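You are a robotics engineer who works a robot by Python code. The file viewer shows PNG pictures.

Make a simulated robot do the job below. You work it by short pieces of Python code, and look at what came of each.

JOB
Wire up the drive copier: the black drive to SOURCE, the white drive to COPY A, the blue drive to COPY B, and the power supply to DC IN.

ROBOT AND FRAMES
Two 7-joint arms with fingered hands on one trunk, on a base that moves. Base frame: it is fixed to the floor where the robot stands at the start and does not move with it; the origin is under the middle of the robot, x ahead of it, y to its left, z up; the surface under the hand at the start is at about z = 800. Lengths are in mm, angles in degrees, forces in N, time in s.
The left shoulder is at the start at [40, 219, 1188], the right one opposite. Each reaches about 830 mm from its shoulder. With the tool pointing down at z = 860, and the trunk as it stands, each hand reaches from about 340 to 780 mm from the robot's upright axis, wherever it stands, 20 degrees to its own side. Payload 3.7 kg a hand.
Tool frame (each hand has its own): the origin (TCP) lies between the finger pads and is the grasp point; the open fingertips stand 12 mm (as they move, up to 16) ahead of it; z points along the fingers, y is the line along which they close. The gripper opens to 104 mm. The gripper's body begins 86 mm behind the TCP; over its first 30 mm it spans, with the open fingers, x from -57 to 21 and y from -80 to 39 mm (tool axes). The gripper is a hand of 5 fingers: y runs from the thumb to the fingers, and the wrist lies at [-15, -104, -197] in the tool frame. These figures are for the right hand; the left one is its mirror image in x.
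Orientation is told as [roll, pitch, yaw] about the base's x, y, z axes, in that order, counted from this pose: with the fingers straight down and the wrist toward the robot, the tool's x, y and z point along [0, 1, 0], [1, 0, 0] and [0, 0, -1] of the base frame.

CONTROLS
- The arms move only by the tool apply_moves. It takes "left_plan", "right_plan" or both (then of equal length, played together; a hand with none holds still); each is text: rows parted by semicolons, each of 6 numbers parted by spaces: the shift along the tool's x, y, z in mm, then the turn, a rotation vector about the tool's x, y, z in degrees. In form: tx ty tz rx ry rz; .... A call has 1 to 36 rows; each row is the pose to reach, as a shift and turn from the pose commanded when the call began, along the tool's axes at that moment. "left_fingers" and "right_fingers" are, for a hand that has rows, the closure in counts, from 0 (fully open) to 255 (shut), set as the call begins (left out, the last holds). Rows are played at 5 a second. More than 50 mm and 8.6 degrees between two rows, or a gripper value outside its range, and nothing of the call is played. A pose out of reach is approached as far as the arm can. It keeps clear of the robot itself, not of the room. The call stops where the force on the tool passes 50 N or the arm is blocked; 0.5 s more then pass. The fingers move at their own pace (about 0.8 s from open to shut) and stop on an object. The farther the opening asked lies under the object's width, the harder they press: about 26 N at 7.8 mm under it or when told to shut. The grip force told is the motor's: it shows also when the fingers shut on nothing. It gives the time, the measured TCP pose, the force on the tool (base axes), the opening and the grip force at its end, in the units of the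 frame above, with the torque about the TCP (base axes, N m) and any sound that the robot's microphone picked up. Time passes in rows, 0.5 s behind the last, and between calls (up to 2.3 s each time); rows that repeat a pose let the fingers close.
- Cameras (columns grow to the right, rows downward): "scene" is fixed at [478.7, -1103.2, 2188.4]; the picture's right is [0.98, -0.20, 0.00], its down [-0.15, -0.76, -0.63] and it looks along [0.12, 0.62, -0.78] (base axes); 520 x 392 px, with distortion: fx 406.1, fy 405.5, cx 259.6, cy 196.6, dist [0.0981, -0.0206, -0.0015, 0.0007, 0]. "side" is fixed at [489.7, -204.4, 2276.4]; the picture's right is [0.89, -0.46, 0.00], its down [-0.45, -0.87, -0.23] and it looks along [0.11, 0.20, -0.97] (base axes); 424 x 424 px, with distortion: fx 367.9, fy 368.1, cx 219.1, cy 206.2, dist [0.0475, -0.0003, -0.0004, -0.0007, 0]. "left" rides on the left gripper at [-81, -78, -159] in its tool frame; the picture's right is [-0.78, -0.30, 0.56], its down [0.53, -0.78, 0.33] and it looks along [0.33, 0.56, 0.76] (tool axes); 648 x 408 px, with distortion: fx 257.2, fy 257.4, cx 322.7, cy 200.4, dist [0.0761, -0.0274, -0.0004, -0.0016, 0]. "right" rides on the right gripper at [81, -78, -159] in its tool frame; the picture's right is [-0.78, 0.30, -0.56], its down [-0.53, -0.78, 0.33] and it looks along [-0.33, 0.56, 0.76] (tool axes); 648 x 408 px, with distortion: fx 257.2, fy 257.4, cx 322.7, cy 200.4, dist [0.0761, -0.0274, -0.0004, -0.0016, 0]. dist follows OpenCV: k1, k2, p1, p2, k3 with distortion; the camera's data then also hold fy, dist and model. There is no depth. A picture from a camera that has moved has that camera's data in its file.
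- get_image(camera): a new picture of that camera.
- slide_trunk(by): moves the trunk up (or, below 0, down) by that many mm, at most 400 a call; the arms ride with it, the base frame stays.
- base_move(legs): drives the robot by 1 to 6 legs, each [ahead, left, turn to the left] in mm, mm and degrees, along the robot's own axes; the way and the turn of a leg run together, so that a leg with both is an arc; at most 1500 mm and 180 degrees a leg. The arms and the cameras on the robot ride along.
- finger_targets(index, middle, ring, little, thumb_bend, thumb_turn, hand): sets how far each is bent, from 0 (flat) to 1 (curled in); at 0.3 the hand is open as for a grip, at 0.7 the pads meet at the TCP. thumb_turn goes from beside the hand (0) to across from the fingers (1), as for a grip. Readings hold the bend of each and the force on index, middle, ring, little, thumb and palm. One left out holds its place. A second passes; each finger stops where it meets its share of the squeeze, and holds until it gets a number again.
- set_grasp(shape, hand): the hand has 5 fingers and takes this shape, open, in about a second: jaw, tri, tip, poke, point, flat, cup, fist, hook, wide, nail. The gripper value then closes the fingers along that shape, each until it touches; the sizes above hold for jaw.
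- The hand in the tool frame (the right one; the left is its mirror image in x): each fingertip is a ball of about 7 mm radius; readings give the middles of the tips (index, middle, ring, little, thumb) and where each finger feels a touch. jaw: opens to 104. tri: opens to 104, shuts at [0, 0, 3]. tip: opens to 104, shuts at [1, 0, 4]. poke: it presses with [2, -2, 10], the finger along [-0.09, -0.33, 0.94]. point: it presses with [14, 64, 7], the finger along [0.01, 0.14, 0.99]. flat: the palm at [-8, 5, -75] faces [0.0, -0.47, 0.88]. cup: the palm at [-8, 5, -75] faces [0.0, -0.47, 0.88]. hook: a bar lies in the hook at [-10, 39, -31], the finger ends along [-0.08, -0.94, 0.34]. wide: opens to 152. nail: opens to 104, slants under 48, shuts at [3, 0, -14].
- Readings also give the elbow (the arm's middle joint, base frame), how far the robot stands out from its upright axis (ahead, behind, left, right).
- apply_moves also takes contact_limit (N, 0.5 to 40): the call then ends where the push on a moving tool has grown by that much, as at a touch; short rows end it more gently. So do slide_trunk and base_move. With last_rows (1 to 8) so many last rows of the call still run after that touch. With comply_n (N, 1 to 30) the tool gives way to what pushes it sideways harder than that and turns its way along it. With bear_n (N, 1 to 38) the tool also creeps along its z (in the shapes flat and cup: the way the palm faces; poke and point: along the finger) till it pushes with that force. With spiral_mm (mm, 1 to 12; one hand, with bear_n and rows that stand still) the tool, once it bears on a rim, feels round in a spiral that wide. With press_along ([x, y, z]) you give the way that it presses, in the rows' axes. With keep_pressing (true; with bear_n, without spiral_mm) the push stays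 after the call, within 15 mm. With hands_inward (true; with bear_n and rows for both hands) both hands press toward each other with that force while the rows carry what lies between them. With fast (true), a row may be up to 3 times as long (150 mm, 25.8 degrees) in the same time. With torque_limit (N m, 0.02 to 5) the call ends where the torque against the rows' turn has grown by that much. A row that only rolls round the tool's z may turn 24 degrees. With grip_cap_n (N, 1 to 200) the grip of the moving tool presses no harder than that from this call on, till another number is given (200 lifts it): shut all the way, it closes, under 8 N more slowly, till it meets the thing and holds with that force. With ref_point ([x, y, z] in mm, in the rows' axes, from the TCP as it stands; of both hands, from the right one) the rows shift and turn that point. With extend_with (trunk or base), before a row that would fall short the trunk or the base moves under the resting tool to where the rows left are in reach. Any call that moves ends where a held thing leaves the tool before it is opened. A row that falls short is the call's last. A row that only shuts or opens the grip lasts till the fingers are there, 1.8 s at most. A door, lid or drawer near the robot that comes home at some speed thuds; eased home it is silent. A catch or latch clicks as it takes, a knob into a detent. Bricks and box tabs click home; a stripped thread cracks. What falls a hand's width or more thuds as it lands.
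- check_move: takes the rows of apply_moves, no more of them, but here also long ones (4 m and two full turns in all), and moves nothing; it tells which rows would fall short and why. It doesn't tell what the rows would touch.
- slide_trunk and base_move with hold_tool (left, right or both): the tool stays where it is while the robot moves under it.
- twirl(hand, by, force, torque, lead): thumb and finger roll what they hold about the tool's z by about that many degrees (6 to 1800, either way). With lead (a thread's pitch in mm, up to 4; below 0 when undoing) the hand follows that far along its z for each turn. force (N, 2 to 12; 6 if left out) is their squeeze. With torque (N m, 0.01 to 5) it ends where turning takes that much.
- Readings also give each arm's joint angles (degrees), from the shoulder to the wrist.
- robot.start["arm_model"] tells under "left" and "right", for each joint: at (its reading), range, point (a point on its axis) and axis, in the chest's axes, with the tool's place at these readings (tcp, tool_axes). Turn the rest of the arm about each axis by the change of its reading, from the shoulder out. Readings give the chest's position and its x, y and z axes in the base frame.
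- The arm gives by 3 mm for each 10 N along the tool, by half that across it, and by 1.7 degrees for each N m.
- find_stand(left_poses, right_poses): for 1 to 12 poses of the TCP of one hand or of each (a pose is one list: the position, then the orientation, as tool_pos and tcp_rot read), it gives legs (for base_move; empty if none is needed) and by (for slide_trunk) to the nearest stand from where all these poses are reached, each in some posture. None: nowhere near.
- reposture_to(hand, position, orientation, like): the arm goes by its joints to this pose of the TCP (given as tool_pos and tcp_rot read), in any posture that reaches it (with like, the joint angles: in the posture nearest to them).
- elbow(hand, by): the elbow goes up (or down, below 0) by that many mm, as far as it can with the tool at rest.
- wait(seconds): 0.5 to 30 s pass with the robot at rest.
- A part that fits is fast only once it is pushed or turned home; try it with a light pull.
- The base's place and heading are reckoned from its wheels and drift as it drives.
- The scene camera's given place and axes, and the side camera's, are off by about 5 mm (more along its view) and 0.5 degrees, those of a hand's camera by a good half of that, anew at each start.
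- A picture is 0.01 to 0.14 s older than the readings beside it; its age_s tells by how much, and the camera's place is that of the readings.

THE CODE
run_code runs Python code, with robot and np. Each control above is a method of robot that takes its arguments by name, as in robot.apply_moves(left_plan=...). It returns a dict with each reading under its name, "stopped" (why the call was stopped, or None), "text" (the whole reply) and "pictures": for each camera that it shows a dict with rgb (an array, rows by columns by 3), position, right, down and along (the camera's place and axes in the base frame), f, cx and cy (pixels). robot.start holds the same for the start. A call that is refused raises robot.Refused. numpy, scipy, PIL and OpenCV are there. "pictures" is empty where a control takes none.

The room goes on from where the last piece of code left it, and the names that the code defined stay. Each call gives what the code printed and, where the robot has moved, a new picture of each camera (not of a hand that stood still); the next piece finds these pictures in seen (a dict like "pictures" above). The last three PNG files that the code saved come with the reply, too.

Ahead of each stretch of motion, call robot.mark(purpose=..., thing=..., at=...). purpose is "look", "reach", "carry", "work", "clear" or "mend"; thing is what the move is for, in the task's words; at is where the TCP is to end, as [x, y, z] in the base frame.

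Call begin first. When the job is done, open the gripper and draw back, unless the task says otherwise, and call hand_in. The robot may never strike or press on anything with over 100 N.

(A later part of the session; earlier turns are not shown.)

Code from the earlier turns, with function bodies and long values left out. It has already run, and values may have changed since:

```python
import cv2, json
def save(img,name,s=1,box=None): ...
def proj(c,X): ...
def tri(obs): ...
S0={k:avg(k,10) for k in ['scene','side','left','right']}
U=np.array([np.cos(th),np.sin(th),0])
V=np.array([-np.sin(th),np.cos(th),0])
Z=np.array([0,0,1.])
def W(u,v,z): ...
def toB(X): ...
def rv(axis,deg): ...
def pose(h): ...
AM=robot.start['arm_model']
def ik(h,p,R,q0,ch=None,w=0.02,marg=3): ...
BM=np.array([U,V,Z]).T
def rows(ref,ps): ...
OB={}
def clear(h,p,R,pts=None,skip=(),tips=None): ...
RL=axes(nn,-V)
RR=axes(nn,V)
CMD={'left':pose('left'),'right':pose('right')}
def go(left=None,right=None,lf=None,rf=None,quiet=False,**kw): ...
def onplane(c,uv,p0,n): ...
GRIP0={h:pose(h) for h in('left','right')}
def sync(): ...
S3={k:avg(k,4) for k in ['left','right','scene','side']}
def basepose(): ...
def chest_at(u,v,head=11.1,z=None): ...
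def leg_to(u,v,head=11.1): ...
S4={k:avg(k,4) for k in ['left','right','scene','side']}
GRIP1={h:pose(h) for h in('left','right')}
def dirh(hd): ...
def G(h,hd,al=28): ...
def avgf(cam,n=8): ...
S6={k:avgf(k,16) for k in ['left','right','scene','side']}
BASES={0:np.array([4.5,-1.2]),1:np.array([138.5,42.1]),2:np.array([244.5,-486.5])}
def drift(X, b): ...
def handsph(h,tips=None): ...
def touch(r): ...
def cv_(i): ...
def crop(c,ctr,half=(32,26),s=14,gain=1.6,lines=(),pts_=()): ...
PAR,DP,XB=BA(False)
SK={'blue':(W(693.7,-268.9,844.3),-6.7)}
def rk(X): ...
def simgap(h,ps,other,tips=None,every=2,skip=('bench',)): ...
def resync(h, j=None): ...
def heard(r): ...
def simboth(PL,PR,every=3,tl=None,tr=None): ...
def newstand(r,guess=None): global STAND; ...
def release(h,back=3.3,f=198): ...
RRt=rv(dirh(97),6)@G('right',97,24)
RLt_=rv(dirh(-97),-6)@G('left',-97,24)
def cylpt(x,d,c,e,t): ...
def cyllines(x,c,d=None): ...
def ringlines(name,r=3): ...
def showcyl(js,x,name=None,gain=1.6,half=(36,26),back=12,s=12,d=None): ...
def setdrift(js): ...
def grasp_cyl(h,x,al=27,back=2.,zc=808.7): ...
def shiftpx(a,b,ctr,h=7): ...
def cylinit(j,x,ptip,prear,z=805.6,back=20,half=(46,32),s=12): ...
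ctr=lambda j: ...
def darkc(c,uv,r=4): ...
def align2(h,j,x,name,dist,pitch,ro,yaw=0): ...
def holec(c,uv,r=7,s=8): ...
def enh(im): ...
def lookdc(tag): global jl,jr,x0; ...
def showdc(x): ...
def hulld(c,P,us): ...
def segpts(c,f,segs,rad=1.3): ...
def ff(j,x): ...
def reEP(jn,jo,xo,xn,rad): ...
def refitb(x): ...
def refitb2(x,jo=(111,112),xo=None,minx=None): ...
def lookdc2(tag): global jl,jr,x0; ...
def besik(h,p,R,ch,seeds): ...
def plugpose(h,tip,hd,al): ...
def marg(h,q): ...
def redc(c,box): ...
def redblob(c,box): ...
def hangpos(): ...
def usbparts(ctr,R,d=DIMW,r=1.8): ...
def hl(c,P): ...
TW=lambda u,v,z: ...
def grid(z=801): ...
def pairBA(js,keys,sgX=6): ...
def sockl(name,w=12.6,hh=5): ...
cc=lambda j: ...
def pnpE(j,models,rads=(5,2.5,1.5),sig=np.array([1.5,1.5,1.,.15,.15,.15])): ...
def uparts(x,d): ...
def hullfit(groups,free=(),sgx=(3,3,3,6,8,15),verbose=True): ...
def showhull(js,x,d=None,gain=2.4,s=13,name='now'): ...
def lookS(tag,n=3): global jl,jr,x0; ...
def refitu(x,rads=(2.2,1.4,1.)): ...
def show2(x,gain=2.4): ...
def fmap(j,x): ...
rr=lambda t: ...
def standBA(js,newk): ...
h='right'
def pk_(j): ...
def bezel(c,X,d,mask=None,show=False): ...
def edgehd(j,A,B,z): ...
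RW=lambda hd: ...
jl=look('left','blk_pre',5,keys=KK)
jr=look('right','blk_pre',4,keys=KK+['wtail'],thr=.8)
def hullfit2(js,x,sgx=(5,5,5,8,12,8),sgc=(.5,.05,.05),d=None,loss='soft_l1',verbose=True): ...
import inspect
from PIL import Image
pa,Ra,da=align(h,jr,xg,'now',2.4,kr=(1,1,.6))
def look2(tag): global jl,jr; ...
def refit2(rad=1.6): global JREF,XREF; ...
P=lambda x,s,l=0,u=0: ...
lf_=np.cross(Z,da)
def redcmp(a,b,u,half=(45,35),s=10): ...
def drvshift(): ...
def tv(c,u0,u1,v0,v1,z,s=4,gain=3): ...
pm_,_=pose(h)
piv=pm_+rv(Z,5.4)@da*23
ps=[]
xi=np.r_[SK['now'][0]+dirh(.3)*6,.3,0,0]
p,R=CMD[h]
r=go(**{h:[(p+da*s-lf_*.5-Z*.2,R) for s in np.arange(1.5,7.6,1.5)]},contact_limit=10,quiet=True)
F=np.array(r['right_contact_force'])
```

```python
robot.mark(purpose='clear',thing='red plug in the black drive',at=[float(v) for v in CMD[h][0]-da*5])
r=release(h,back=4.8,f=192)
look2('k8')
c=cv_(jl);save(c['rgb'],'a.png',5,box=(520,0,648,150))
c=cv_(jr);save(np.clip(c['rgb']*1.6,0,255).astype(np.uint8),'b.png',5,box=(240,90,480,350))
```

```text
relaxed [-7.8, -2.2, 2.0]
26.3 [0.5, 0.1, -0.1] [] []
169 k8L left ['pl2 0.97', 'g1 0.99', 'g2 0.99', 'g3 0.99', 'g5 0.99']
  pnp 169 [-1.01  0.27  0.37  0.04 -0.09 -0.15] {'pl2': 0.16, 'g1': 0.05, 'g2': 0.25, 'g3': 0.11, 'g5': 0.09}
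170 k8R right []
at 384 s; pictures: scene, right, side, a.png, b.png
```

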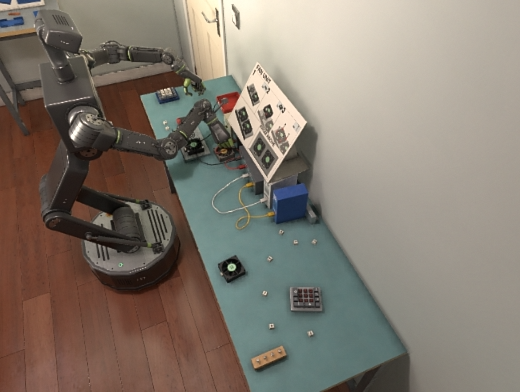

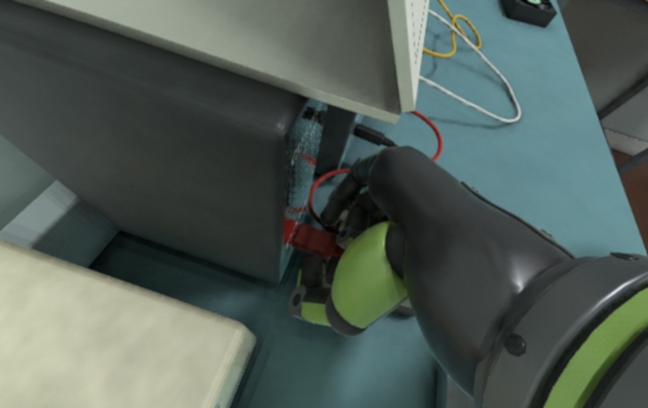

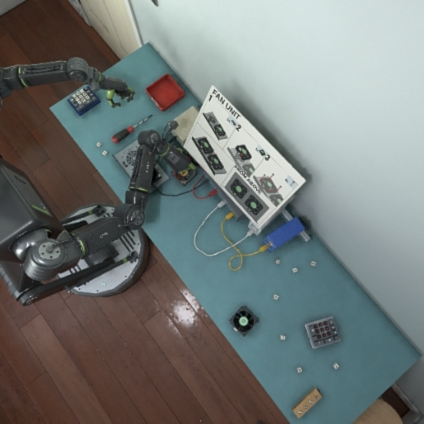

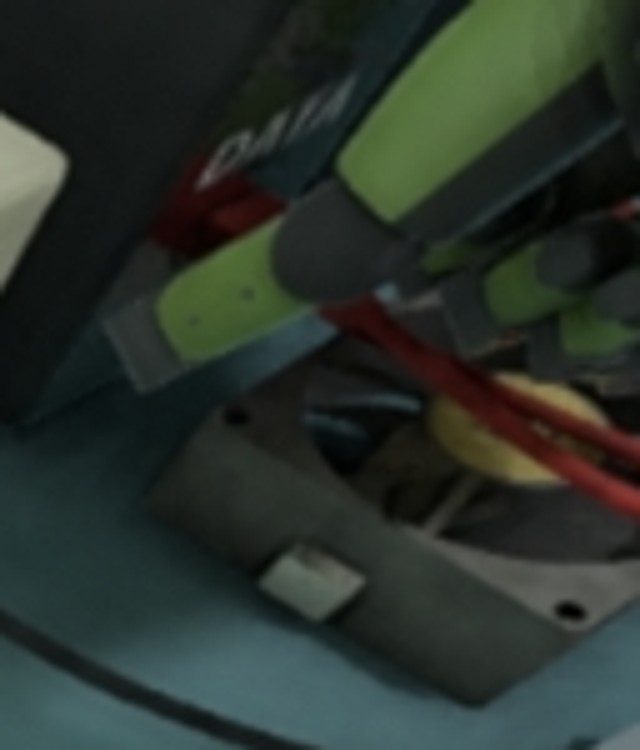

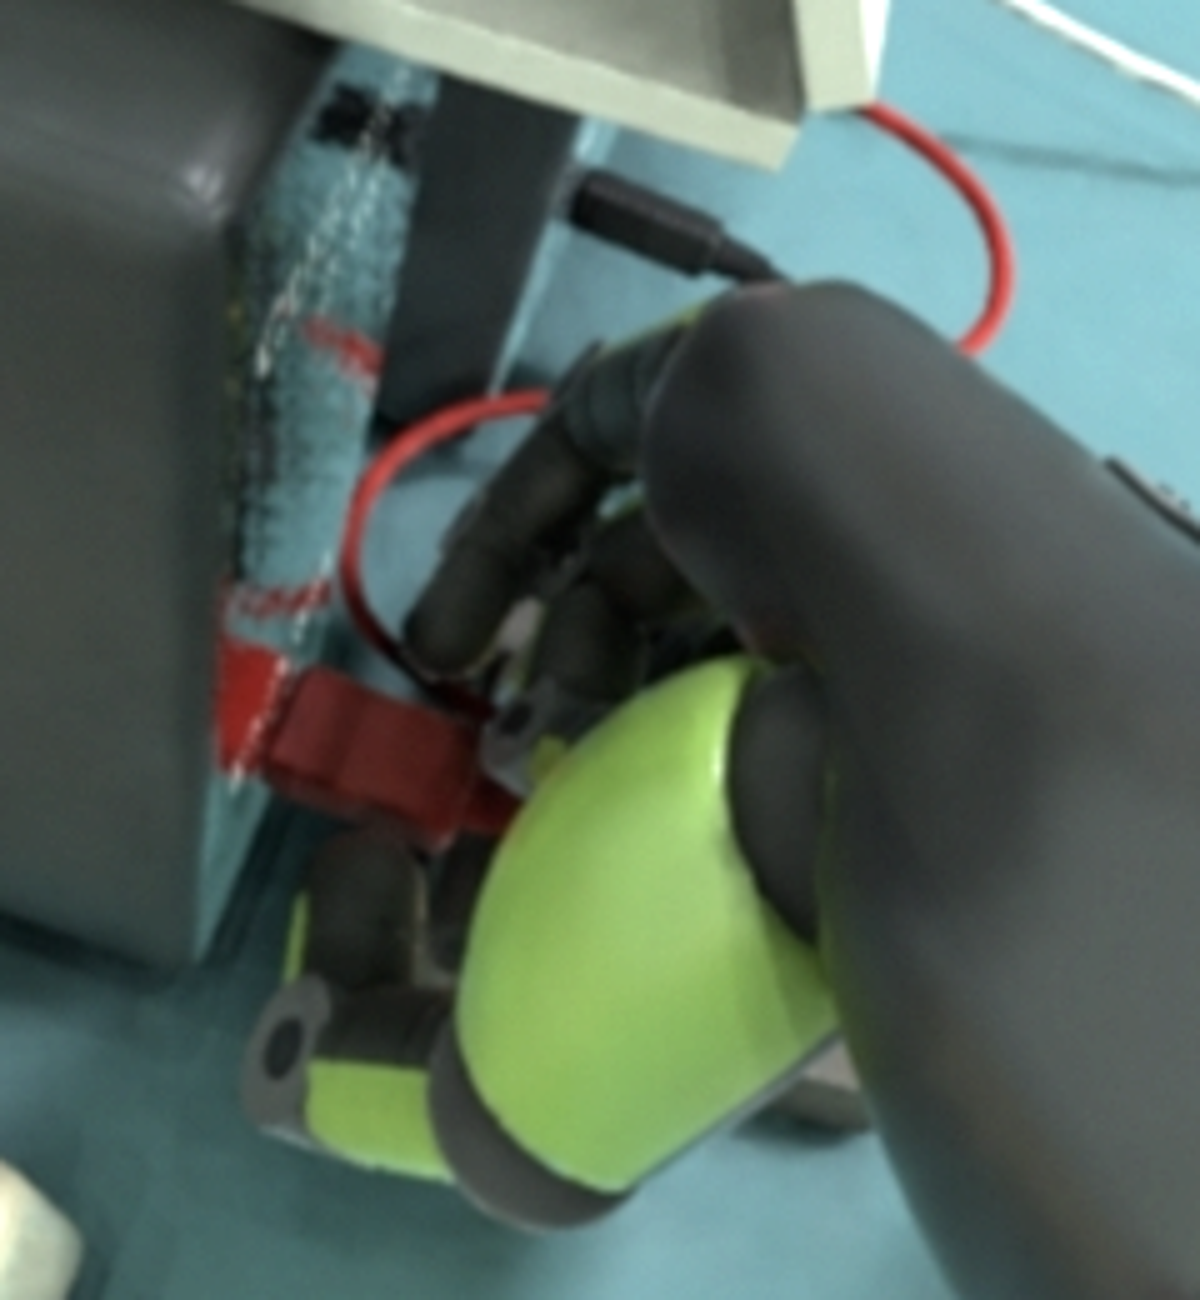

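```python
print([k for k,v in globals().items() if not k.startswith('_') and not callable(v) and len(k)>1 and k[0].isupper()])
print(GRIP0,GRIP1);print(RL,RR,RLt_,RRt)
print(OB.keys());print(toB(OB['board'][0]),BM.T@OB['board'][1],OB['board'][2])
for h_ in('left','right'):print(toB(CMD[h_][0]),(BM.T@CMD[h_][1]).round(2),r[h_+'_joint angles'])
print(r['chest position'],r['robot x, y, heading'],r['trunk travel left (down, up)'])
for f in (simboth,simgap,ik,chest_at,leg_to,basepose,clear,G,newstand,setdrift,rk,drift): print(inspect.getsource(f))
```

```text
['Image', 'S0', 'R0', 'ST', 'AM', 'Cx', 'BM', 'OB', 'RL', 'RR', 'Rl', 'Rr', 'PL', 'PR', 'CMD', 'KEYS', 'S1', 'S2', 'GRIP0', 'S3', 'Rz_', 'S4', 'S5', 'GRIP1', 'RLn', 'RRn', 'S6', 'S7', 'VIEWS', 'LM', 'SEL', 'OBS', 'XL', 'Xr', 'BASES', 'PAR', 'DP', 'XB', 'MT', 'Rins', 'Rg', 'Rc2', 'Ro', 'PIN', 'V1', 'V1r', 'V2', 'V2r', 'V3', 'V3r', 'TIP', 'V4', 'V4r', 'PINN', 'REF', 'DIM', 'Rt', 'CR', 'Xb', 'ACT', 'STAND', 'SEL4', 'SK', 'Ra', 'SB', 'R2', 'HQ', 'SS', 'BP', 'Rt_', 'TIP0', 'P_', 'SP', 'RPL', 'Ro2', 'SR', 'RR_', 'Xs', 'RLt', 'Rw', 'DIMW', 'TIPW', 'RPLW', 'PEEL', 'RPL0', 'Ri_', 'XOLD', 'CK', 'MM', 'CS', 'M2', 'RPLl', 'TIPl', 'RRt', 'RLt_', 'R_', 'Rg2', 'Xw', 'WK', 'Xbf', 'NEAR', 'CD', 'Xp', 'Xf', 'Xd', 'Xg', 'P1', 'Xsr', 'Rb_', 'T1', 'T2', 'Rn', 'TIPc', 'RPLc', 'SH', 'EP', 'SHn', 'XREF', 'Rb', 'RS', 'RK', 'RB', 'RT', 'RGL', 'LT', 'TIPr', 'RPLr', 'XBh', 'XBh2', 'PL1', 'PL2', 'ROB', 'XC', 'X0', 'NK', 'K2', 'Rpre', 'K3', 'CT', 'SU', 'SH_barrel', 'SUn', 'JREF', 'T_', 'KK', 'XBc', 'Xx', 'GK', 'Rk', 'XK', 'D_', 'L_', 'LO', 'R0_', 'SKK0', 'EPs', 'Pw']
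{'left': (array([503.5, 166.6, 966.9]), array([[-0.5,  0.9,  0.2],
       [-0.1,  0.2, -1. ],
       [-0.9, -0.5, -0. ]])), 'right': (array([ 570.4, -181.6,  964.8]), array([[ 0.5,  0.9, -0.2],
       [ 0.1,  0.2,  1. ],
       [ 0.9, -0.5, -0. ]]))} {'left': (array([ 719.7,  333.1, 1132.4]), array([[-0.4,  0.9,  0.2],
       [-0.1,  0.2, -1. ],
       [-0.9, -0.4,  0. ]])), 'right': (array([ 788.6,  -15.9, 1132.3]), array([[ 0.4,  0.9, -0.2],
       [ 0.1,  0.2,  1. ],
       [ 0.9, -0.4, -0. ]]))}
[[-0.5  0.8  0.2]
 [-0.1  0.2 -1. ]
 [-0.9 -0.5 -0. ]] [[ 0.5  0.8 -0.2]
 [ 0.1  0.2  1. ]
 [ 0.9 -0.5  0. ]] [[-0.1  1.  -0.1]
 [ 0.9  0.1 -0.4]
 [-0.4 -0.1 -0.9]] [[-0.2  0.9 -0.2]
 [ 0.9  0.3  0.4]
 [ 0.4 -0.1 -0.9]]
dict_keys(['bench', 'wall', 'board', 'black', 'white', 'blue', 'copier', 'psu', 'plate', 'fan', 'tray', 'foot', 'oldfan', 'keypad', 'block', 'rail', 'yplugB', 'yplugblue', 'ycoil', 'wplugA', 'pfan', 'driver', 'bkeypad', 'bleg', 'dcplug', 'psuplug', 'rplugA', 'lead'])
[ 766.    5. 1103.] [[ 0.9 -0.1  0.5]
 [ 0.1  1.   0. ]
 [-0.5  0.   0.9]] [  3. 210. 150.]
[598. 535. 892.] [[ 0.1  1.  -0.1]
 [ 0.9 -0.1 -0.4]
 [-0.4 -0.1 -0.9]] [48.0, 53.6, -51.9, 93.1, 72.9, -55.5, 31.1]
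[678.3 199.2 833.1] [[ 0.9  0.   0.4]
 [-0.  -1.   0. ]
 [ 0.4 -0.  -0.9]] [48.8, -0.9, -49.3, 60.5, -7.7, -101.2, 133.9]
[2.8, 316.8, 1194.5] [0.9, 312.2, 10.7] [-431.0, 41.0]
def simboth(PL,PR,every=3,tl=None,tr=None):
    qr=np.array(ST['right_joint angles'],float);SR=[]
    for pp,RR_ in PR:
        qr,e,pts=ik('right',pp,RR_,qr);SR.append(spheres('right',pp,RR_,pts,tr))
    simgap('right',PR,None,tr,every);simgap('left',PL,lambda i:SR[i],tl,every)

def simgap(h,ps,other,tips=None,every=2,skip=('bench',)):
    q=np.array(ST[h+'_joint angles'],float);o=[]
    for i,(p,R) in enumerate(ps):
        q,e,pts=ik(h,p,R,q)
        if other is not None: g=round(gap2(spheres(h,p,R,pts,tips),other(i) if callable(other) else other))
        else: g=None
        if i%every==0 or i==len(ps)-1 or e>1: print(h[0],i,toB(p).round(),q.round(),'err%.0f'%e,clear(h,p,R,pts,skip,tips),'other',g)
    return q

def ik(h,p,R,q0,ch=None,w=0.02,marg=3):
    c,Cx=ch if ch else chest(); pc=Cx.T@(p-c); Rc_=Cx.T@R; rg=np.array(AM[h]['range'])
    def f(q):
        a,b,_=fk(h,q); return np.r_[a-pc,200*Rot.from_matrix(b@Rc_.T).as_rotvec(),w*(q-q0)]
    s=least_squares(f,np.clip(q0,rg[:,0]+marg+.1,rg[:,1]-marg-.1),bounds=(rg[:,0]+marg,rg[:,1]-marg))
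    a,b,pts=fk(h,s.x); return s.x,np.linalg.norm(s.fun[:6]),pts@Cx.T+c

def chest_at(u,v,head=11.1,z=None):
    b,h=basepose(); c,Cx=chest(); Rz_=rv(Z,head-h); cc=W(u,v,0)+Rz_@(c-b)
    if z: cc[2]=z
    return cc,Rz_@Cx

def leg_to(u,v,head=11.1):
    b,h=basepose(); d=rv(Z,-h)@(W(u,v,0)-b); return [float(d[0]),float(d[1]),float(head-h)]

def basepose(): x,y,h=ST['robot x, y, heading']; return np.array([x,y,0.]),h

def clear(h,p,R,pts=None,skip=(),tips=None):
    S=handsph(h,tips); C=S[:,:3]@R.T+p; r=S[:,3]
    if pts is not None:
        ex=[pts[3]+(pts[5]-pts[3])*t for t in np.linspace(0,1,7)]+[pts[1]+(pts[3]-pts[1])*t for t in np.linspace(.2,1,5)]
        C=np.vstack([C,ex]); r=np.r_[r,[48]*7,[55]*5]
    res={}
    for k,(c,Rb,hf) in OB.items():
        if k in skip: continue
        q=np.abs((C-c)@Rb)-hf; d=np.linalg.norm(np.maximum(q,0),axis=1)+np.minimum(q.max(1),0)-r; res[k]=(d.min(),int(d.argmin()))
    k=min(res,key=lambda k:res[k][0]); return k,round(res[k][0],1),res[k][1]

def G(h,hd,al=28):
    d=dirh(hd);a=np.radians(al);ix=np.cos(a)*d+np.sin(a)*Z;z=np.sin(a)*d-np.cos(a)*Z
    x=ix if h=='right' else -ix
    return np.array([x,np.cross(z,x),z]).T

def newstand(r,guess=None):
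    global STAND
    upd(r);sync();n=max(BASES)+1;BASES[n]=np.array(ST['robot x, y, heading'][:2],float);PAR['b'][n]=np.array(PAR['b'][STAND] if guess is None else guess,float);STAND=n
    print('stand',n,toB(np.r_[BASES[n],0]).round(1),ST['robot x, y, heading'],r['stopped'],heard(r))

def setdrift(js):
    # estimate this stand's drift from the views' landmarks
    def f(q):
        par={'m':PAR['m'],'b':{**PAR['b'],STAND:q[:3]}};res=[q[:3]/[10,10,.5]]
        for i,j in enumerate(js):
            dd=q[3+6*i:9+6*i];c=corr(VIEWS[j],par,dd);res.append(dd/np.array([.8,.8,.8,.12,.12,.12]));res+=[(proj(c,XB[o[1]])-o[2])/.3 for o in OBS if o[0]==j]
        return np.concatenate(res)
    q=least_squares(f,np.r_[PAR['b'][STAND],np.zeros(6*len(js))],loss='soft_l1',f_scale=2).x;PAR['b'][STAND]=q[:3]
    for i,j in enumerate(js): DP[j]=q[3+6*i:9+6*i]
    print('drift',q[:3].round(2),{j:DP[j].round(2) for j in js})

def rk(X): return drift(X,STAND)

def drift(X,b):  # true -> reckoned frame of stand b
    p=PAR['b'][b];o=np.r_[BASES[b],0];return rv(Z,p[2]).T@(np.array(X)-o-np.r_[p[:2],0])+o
at 384 s; pictures: none, as the robot has not moved
```

```python
cs,cd=avgf('scene',4),avgf('side',4)
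print([ (n,list(globals()[n].keys())) for n in ('S0','S1','S2','S3','S4','S5','S6','S7')])
def bc(ob):
    c,Rb,hf=ob;return [c+Rb@np.array([-3,a*hf[1],b*hf[2]]) for a,b in((1,-1),(1,1),(-1,1),(-1,-1))]
C=bc(OB['board']);print([toB(c_).round() for c_ in C])
L=[(C[i],C[(i+1)%4],(255,0,0)) for i in range(4)]
i1,f1=crop(cd,(245,160),s=5,half=(90,90),gain=1,lines=L);i2,f2=crop(S6['side'],(245,160),s=5,half=(90,90),gain=1,lines=L)
Image.fromarray(np.hstack([i1,i2])).save('a.png')
i1,f1=crop(cs,(265,130),s=6,half=(75,80),gain=1,lines=L);i2,f2=crop(S6['scene'],(265,130),s=6,half=(75,80),gain=1,lines=L)
Image.fromarray(np.hstack([i1,i2])).save('b.png')
i1,f1=crop(S0['scene'],(235,185),s=5,half=(90,90),gain=1);i2,f2=crop(S0['side'],(215,225),s=5,half=(90,90),gain=1)
Image.fromarray(np.hstack([i1,i2])).save('c.png')
```

```text
[('S0', ['scene', 'side', 'left', 'right', 'pose']), ('S1', ['left', 'right', 'side', 'scene']), ('S2', ['left', 'right', 'pose']), ('S3', ['left', 'right', 'scene', 'side', 'pose']), ('S4', ['left', 'right', 'scene', 'side', 'pose']), ('S5', ['scene', 'side']), ('S6', ['left', 'right', 'scene', 'side']), ('S7', ['left', 'right', 'scene', 'side'])]
[array([673., 209., 975.]), array([ 824.,  220., 1234.]), array([ 854., -199., 1234.]), array([ 703., -210.,  975.])]
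Traceback (most recent call last):
  File "code231", line 11, in <module>
    i1,f1=crop(S0['scene'],(235,185),s=5,half=(90,90),gain=1);i2,f2=crop(S0['side'],(215,225),s=5,half=(90,90),gain=1)
          ~~~~^^^^^^^^^^^^^^^^^^^^^^^^^^^^^^^^^^^^^^^^^^^^^^^
  File "code39", line 13, in crop
    im=cv2.warpAffine(c['f32'],M,(2*half[0]*s,2*half[1]*s),flags=cv2.INTER_LANCZOS4|cv2.WARP_INVERSE_MAP)
                      ~^^^^^^^
KeyError: 'f32'
at 384 s; pictures: a.png, b.png
```

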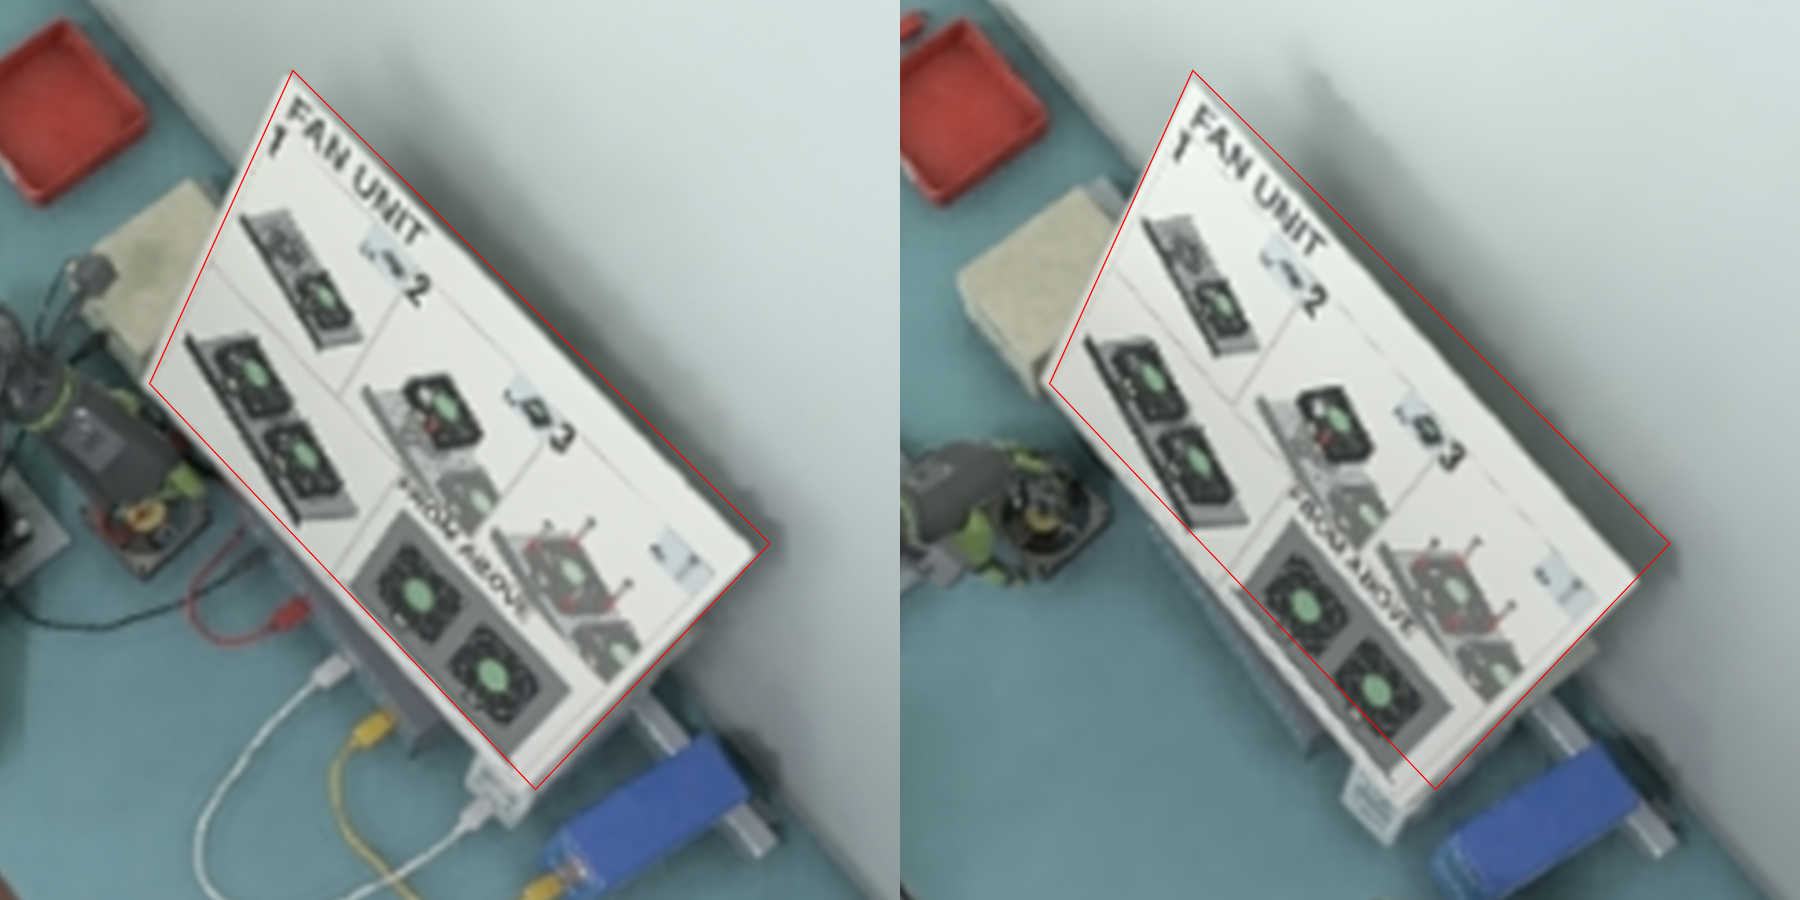

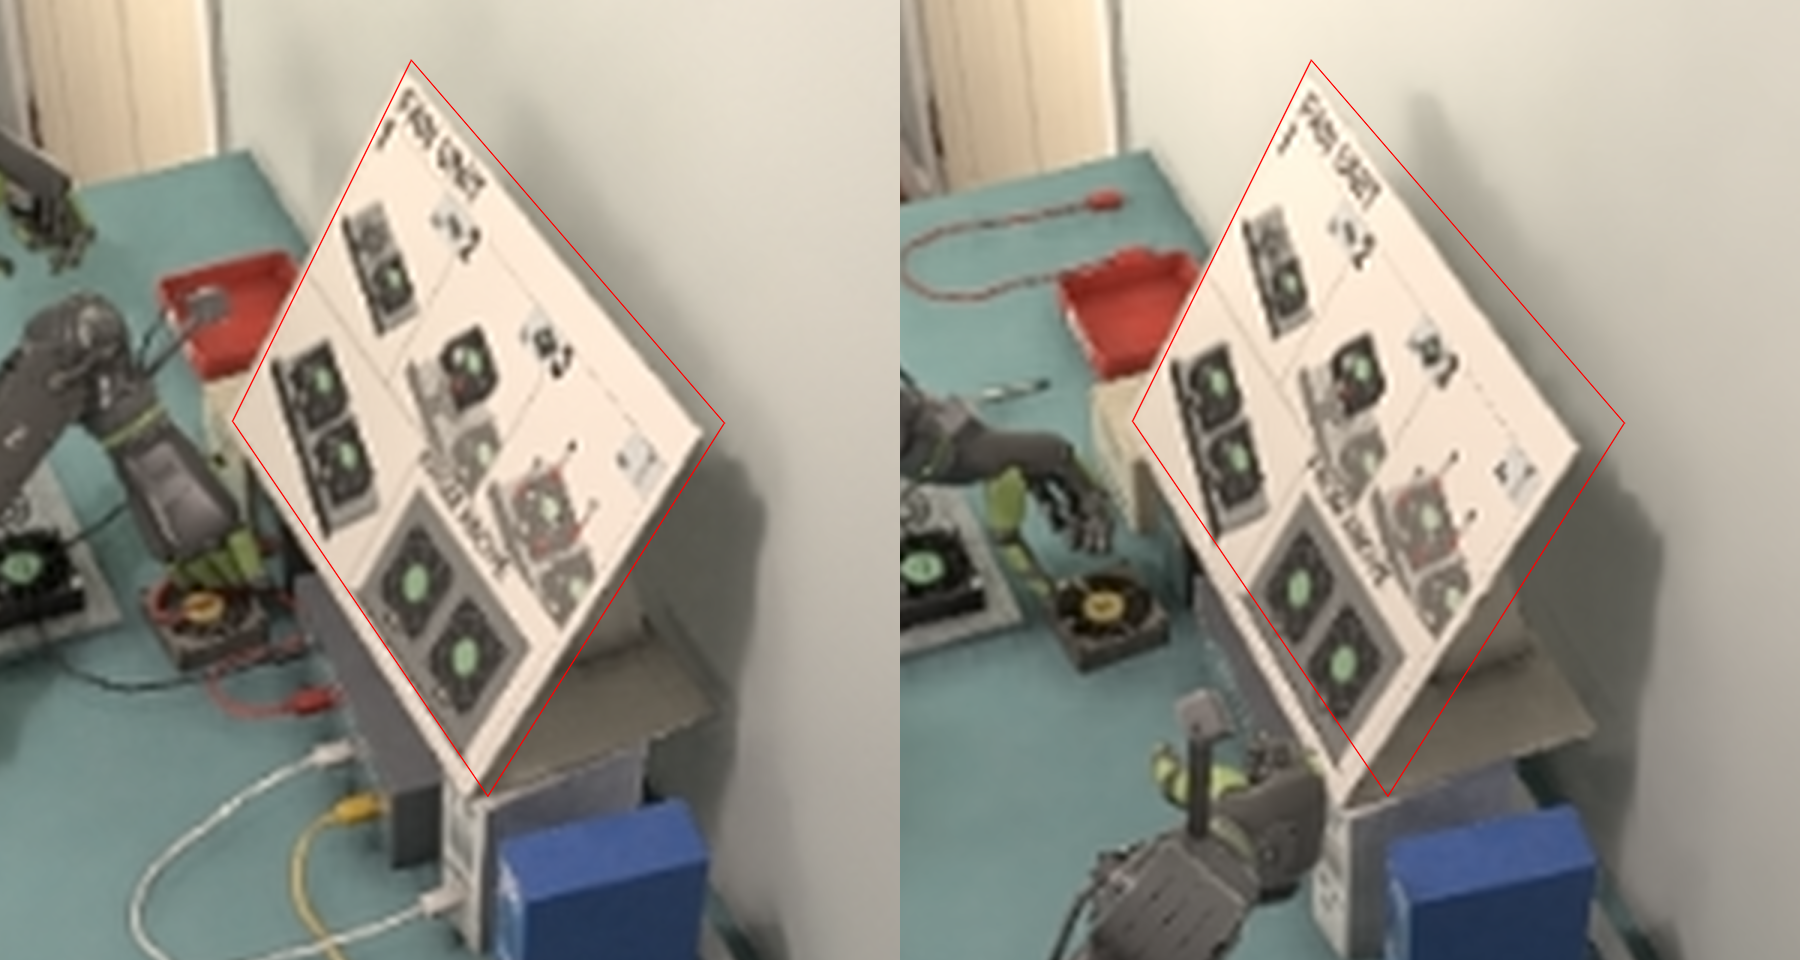

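```python
def hubs(c,guess,rad=4):
    f=c['f32'] if 'f32' in c else c['rgb'].astype(np.float32);g=f[...,1]-(f[...,0]+f[...,2])/2;o=[]
    for u in guess:
        u=np.array(u,float)
        for it in range(4):
            yy,xx=np.mgrid[int(u[1])-rad-1:int(u[1])+rad+2,int(u[0])-rad-1:int(u[0])+rad+2];m=np.hypot(xx-u[0],yy-u[1])<rad
            w=np.clip(g[yy,xx]-.45*g[yy,xx][m].max(),0,None)*m;u=np.array([(w*xx).sum(),(w*yy).sum()])/w.sum()
        o.append(u)
    return np.array(o)
gd=lambda pts:[(155+x/5,70+y/5) for x,y in pts];gs=lambda pts:[(190+x/6,50+y/6) for x,y in pts]
HN=[hubs(cd,gd([(325,297),(257,375),(307,458),(448,410),(419,595),(491,676)])),hubs(cs,gs([(394,280),(324,383),(345,458),(477,366),(416,581),(464,658)]))]
H6=[hubs(S6['side'],gd([(325,305),(255,380),(298,465),(440,421),(404,607),(478,691)])),hubs(S6['scene'],gs([(392,283),(320,385),(340,460),(466,370),(398,588),(442,666)]))]
def tr(cs_,H): return np.array([tri([(cs_[0],a),(cs_[1],b)])[0] if isinstance(tri([(cs_[0],a),(cs_[1],b)]),tuple) else tri([(cs_[0],a),(cs_[1],b)]) for a,b in zip(*H)])
PN=tr((cd,cs),HN);P6=tr((S6['side'],S6['scene']),H6)
print(np.array([toB(p_) for p_ in PN]));print(np.array([toB(p_) for p_ in P6]))
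for k in('scene','side'): S0[k]['f32']=S0[k]['rgb'].astype(np.float32)
i1,f1=crop(S0['scene'],(235,185),s=5,half=(90,90),gain=1);i2,f2=crop(S0['side'],(195,215),s=5,half=(90,90),gain=1)
Image.fromarray(np.hstack([i1,i2])).save('c.png')
```

```text
[[ 773.1  122.6 1136.5]
 [ 722.7  138.4 1051.8]
 [ 716.    73.3 1036.4]
 [ 783.7    9.8 1146. ]
 [ 715.5  -55.6 1026.9]
 [ 719.4 -133.  1026.9]]
[[ 769.1  119.  1135.9]
 [ 718.9  136.7 1052.4]
 [ 709.4   72.3 1036.3]
 [ 774.4    6.3 1145.7]
 [ 703.1  -56.5 1027. ]
 [ 703.1 -134.7 1028.3]]
at 384 s; pictures: c.png
```

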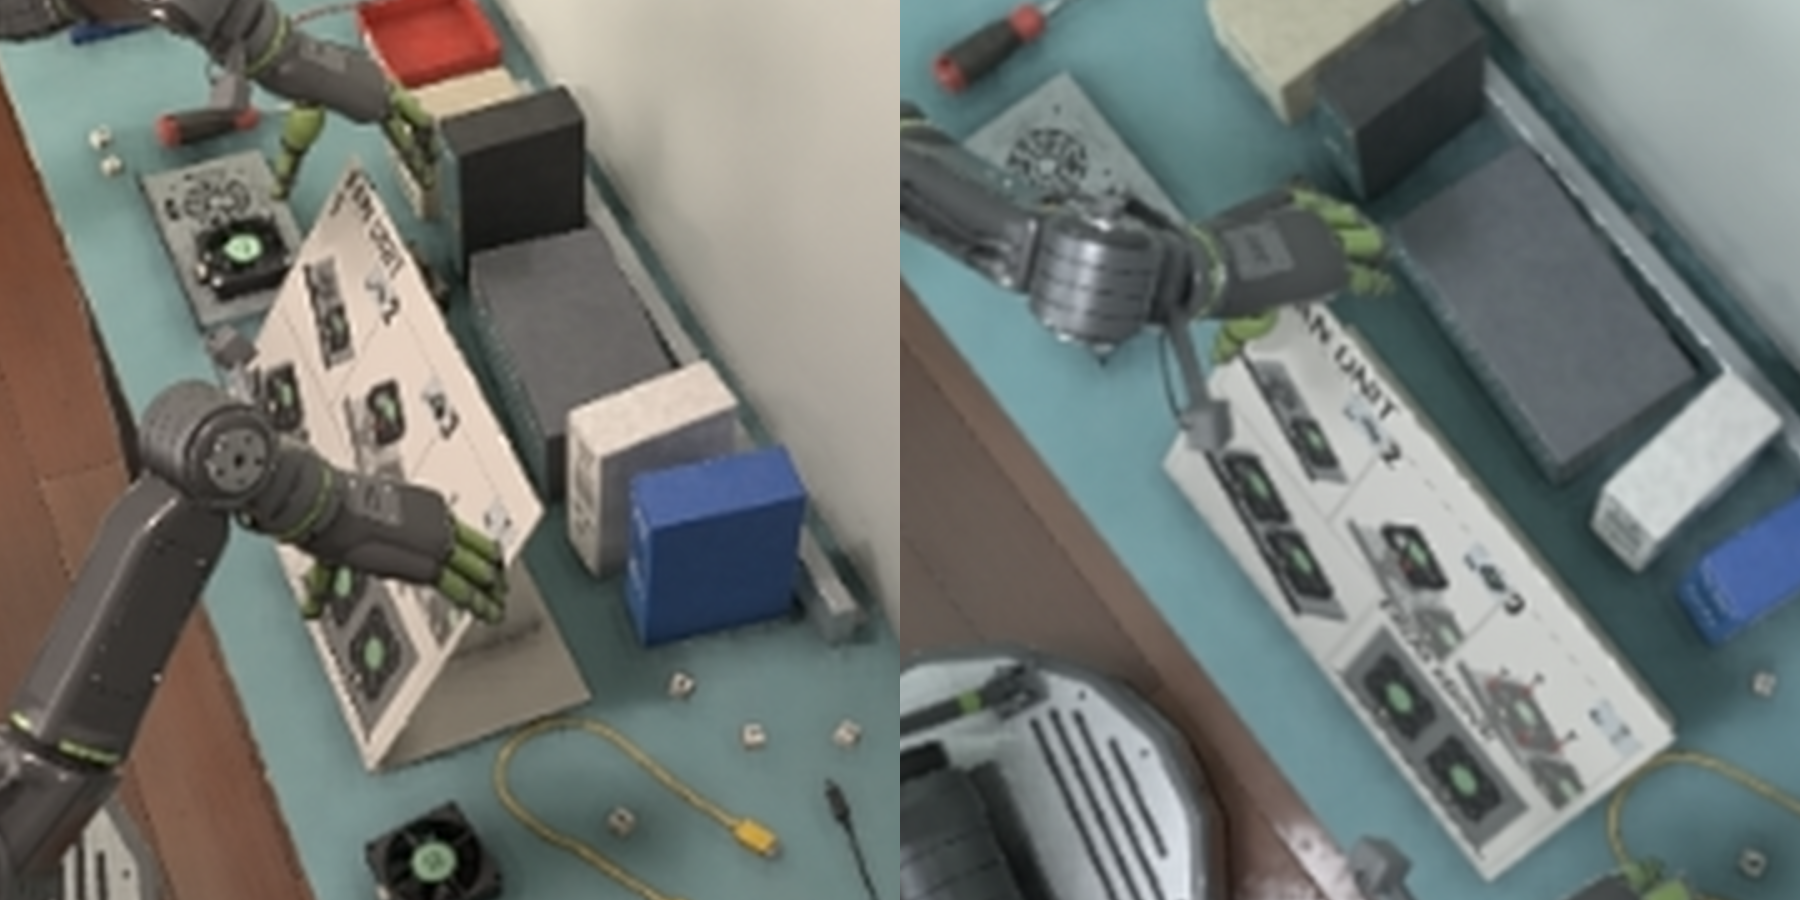

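```python
g0s=lambda pts:[(145+x/5,95+y/5) for x,y in pts];g0d=lambda pts:[(105+(x-900)/5,125+y/5) for x,y in pts]
H0=[hubs(S0['side'],g0d([(1312,440),(1258,490),(1300,560),(1419,553),(1400,698),(1463,779)]),3),hubs(S0['scene'],g0s([(338,328),(284,404),(300,470),(390,409),(345,587),(374,657)]),3)]
P0b=tr((S0['side'],S0['scene']),H0);print(np.array([toB(p_) for p_ in P0b]))
def planar(A,B):
    a,b=A.mean(0),B.mean(0);A_,B_=A-a,B-b;th=np.degrees(np.arctan2((A_[:,0]*B_[:,1]-A_[:,1]*B_[:,0]).sum(),(A_[:,:2]*B_[:,:2]).sum()));Q=rv(Z,th);print('turn %.2f'%th,'shift',BM.T@(b-a),'res',np.linalg.norm(A_@Q.T-B_,axis=1).round(1));return Q,b-Q@a
Q6N,t6N=planar(P6,PN);ii=[0,1,3,5];QN0,tN0=planar(PN[ii],P0b[ii]);Q60,t60=planar(P6[ii],P0b[ii])
for h_ in('left','right'):
    print(h_,'GRIP1 now',toB(Q6N@GRIP1[h_][0]+t6N),'GRIP1->orig',toB(Q60@GRIP1[h_][0]+t60),'GRIP0',toB(GRIP0[h_][0]), (BM.T@GRIP0[h_][1]).round(3),(BM.T@GRIP1[h_][1]).round(3))
n_=np.linalg.svd(PN-PN.mean(0))[2][2];print(BM.T@n_,np.degrees(np.arcsin(n_[2])))
print(PAR['b'],{k:toB(np.r_[v,0]) for k,v in BASES.items()})
print(S3['pose'],S4['pose'])
```

```text
[[ 527.7   -1.9  974.7]
 [ 478.    15.6  891.8]
 [ 479.1  -44.6  842.4]
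 [ 533.8 -114.6  983.9]
 [ 463.5 -176.5  865.3]
 [ 463.9 -254.3  866.4]]
turn 2.61 shift [ 8.7  2.1 -0.2] res [0.9 0.5 0.3 0.7 0.2 1.5]
turn -2.30 shift [-248.9 -123.2 -161.1] res [0.8 1.3 1.  0.8]
turn 0.32 shift [-240.5 -120.6 -161.4] res [0.6 0.9 0.7 1.4]
left GRIP1 now [ 771.6  192.1 1132.2] GRIP1->orig [529.   67.9 971. ] GRIP0 [526.2  66.5 966.9] [[-0.5  0.9 -0. ]
 [ 0.   0.  -1. ]
 [-0.9 -0.5 -0. ]] [[-0.4  0.9 -0. ]
 [-0.  -0.  -1. ]
 [-0.9 -0.4  0. ]]
right GRIP1 now [ 788.2 -163.3 1132.1] GRIP1->orig [ 531.4 -287.9  970.9] GRIP0 [ 524.8 -288.   964.8] [[ 0.5  0.9 -0. ]
 [ 0.  -0.   1. ]
 [ 0.9 -0.5 -0. ]] [[ 0.4  0.9 -0. ]
 [ 0.   0.   1. ]
 [ 0.9 -0.4 -0. ]]
[ 0.9  0.  -0.5] -30.59969495396235
{1: array([ 0.2,  0.5, -0.1]), 2: array([ 4.5, -8.2, -0.2]), 3: array([ 3. , -4.1, -0.1]), 4: array([ 5.6, -7.4, -0.1]), 5: array([ 7.4, -6. , -0.2]), 6: array([6.6, 4.6, 0. ]), 7: array([6.6, 4.6, 0. ]), 8: array([ 5.1,  3. , -0.2]), 9: array([ 6.4, -2.5, -0.3]), 10: array([10.5,  0. ,  0.1])} {0: array([ 4.2, -2. ,  0. ]), 1: array([144. ,  14.6,   0. ]), 2: array([ 146.3, -524.5,    0. ]), 3: array([40.8, 64.2,  0. ]), 4: array([  61.1, -330.2,    0. ]), 5: array([ 148.8, -332.7,    0. ]), 6: array([ 63. , 434.3,   0. ]), 7: array([132.5, 468.9,   0. ]), 8: array([ 77.4, 186.1,   0. ]), 9: array([ 43.1, -75.3,   0. ]), 10: array([ 61. , 306.1,   0. ])}
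{'left': (array([504.8, 165.9, 984.7]), array([[-0.5,  0.8,  0.2],
       [-0.1,  0.2, -1. ],
       [-0.9, -0.5,  0. ]])), 'right': (array([ 572.9, -183.8,  985.5]), array([[ 0.5,  0.8, -0.2],
       [ 0.1,  0.2,  1. ],
       [ 0.9, -0.5, -0. ]]))} {'left': (array([ 587.7,  180.1, 1161.2]), array([[-0.4,  0.9, -0. ],
       [ 0. , -0. , -1. ],
       [-0.9, -0.4,  0. ]])), 'right': (array([ 586.3, -175.6, 1161.2]), array([[ 0.4,  0.9,  0. ],
       [ 0. , -0. ,  1. ],
       [ 0.9, -0.4, -0. ]]))}
at 384 s; pictures: none, as the robot has not moved
```

```python
GN={h_:(Q6N@GRIP1[h_][0]+t6N,Q6N@GRIP1[h_][1]) for h_ in('left','right')}
OFF=-30*U-8*V
GE={h_:(Q60@GRIP1[h_][0]+t60+OFF,Q60@GRIP1[h_][1]) for h_ in('left','right')}
print({h_:np.array(AM[h_]['range']).tolist() for h_ in('left','right')})
print(S0['pose'].keys(),[robot.start[k] for k in('left_joint angles','right_joint angles','chest position')])
q0={'left':np.array(robot.start['left_joint angles'],float),'right':np.array(robot.start['right_joint angles'],float)}
for u_,v_ in((150,-50),(130,-50),(110,-50),(130,-20),(144,15)):
    ch=chest_at(u_,v_);print('stand',u_,v_)
    for h_ in('left','right'):
        q=q0[h_];out=GN[h_][0]-GN[h_][1][:,2]*60
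        for nm,(p_,R_x) in(('pre',(out,GN[h_][1])),('pick',GN[h_]),('put',GE[h_]),('off',(GE[h_][0]-GE[h_][1][:,2]*60,GE[h_][1]))):
            q,e,pts=ik(h_,p_,R_x,q,ch);print('  ',h_,nm,q.round(),'err %.1f'%e,'elbow',toB(pts[3]).round())
```

```text
{'left': [[-66.0, 170.0], [-23.0, 147.0], [-147.0, 147.0], [2.0, 144.0], [-164.0, 164.0], [-115.0, 115.0], [-172.0, 172.0]], 'right': [[-66.0, 170.0], [-23.0, 147.0], [-147.0, 147.0], [2.0, 144.0], [-164.0, 164.0], [-115.0, 115.0], [-172.0, 172.0]]}
dict_keys(['left', 'right']) [[75.7, 35.1, -54.0, 102.4, 51.0, -98.1, 51.1], [67.0, 50.2, -39.1, 106.2, -123.1, 97.0, -142.7], [2.1, -0.6, 1186.6]]
stand 150 -50
   left pre [ 51.  36.  -2.  62.  93. -79.  51.] err 0.0 elbow [ 403.  359. 1049.]
   left pick [ 48.  32.  -4.  71.  89. -74.  58.] err 0.0 elbow [ 404.  341. 1030.]
   left put [-17.  19.   9. 130.  79. -62.  58.] err 0.0 elbow [122. 278. 902.]
   left off [-18.  23.  18. 125.  91. -66.  52.] err 0.0 elbow [118. 301. 912.]
   right pre [  54.   26.  -10.   65.  -91.   73. -124.] err 0.0 elbow [ 433. -402. 1043.]
   right pick [  52.   22.  -13.   72.  -96.   68. -118.] err 0.0 elbow [ 436. -380. 1030.]
   right put [ -11.   19.   34.  114.  -84.   86. -134.] err 0.0 elbow [ 151. -380.  902.]
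   right off [  -9.   25.   39.  104.  -79.   91. -139.] err 0.0 elbow [ 162. -410.  914.]
stand 130 -50
   left pre [ 56.  35.  -5.  54.  93. -79.  48.] err 0.0 elbow [ 398.  353. 1066.]
   left pick [ 53.  31.  -7.  65.  90. -73.  55.] err 0.0 elbow [ 398.  335. 1044.]
   left put [-13.  20.   7. 127.  79. -61.  59.] err 0.0 elbow [123. 284. 900.]
   left off [-14.  24.  16. 122.  90. -65.  53.] err 0.0 elbow [118. 307. 911.]
   right pre [  58.   24.  -10.   57.  -92.   73. -128.] err 0.0 elbow [ 427. -392. 1059.]
   right pick [  56.   20.  -13.   65.  -96.   68. -122.] err 0.0 elbow [ 429. -370. 1044.]
   right put [  -8.   20.   32.  111.  -85.   85. -134.] err 0.0 elbow [ 148. -385.  902.]
   right off [  -5.   26.   37.  101.  -80.   90. -139.] err 0.0 elbow [ 159. -414.  915.]
stand 110 -50
   left pre [ 62.  33.  -7.  45.  93. -79.  43.] err 0.0 elbow [ 394.  345. 1086.]
   left pick [ 57.  30.  -9.  57.  90. -73.  51.] err 0.0 elbow [ 393.  328. 1061.]
   left put [ -9.  21.   5. 123.  78. -60.  59.] err 0.0 elbow [124. 288. 899.]
   left off [-10.  25.  14. 119.  89. -65.  53.] err 0.0 elbow [118. 311. 909.]
   right pre [  63.   22.  -11.   48.  -92.   74. -133.] err 0.0 elbow [ 422. -381. 1079.]
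   right pick [  60.   18.  -13.   56.  -96.   68. -126.] err 0.0 elbow [ 422. -360. 1061.]
   right put [  -4.   21.   30.  108.  -87.   84. -134.] err 0.0 elbow [ 147. -388.  903.]
   right off [  -2.   27.   34.   98.  -81.   89. -139.] err 0.0 elbow [ 157. -417.  917.]
stand 130 -20
   left pre [ 54.  33.  -5.  60.  92. -76.  52.] err 0.0 elbow [ 396.  375. 1053.]
   left pick [ 51.  29.  -8.  69.  88. -71.  59.] err 0.0 elbow [ 399.  355. 1036.]
   left put [-12.  20.  -0. 128.  73. -56.  63.] err 0.0 elbow [128. 314. 899.]
   left off [-14.  25.  10. 125.  86. -60.  56.] err 0.0 elbow [119. 339. 911.]
   right pre [  60.   26.   -9.   53.  -90.   76. -132.] err 0.0 elbow [ 427. -372. 1069.]
   right pick [  56.   22.  -11.   62.  -94.   71. -125.] err 0.0 elbow [ 427. -352. 1049.]
   right put [  -6.   22.   35.  106.  -84.   89. -136.] err 0.0 elbow [ 157. -364.  905.]
   right off [  -3.   28.   39.   96.  -79.   94. -141.] err 0.0 elbow [ 170. -394.  921.]
stand 144 15
   left pre [ 49.  32.  -5.  71.  89. -73.  59.] err 0.0 elbow [ 400.  404. 1031.]
   left pick [ 48.  27.  -8.  77.  84. -68.  65.] err 0.0 elbow [ 406.  382. 1019.]
   left put [-13.  20.  -7. 131.  65. -52.  68.] err 0.0 elbow [136. 342. 898.]
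   left off [-16.  25.   4. 129.  80. -54.  60.] err 0.0 elbow [123. 374. 913.]
   right pre [  59.   30.   -7.   53.  -88.   79. -133.] err 0.0 elbow [ 431. -354. 1069.]
   right pick [  55.   26.   -9.   64.  -91.   74. -126.] err 0.0 elbow [ 429. -336. 1046.]
   right put [  -6.   24.   41.  102.  -81.   94. -139.] err 0.0 elbow [ 170. -338.  910.]
   right off [  -3.   30.   43.   90.  -78.   99. -143.] err 0.0 elbow [ 185. -371.  928.]
at 384 s; pictures: none, as the robot has not moved
```

```python
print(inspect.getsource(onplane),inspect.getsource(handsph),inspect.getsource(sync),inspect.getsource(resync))
cor=[onplane(cd,np.array(u),PN.mean(0),n_) for u in gd([(143,380),(287,72),(757,548),(522,791)])]
print([toB(c_).round() for c_ in cor]);print([toB(QN0@c_+tN0).round() for c_ in cor])
```

```text
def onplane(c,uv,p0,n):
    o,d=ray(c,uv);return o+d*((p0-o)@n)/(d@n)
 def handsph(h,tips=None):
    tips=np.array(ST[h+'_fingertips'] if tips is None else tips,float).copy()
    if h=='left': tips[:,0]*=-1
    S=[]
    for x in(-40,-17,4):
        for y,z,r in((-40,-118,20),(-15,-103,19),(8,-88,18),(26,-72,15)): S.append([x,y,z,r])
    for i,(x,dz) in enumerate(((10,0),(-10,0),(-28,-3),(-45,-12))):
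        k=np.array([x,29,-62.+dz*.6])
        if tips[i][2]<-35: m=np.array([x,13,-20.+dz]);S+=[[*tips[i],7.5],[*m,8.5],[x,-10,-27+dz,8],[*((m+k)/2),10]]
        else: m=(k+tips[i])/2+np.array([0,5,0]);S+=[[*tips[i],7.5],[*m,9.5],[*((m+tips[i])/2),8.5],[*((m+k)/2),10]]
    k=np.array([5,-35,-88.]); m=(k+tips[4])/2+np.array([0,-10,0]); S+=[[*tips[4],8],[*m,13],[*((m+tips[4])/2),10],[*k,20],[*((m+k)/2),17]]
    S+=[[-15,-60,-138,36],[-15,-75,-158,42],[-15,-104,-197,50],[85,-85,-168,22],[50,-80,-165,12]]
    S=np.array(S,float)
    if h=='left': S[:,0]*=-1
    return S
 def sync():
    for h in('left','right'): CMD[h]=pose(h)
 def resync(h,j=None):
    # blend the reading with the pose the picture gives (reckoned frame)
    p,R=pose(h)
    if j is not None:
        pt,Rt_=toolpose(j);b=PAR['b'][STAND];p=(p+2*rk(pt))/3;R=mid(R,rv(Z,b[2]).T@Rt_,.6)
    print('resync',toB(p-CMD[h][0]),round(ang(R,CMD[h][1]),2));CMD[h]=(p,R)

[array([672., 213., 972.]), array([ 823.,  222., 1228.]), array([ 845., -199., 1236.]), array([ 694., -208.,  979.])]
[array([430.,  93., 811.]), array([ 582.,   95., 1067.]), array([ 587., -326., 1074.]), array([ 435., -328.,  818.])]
at 384 s; pictures: none, as the robot has not moved
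```

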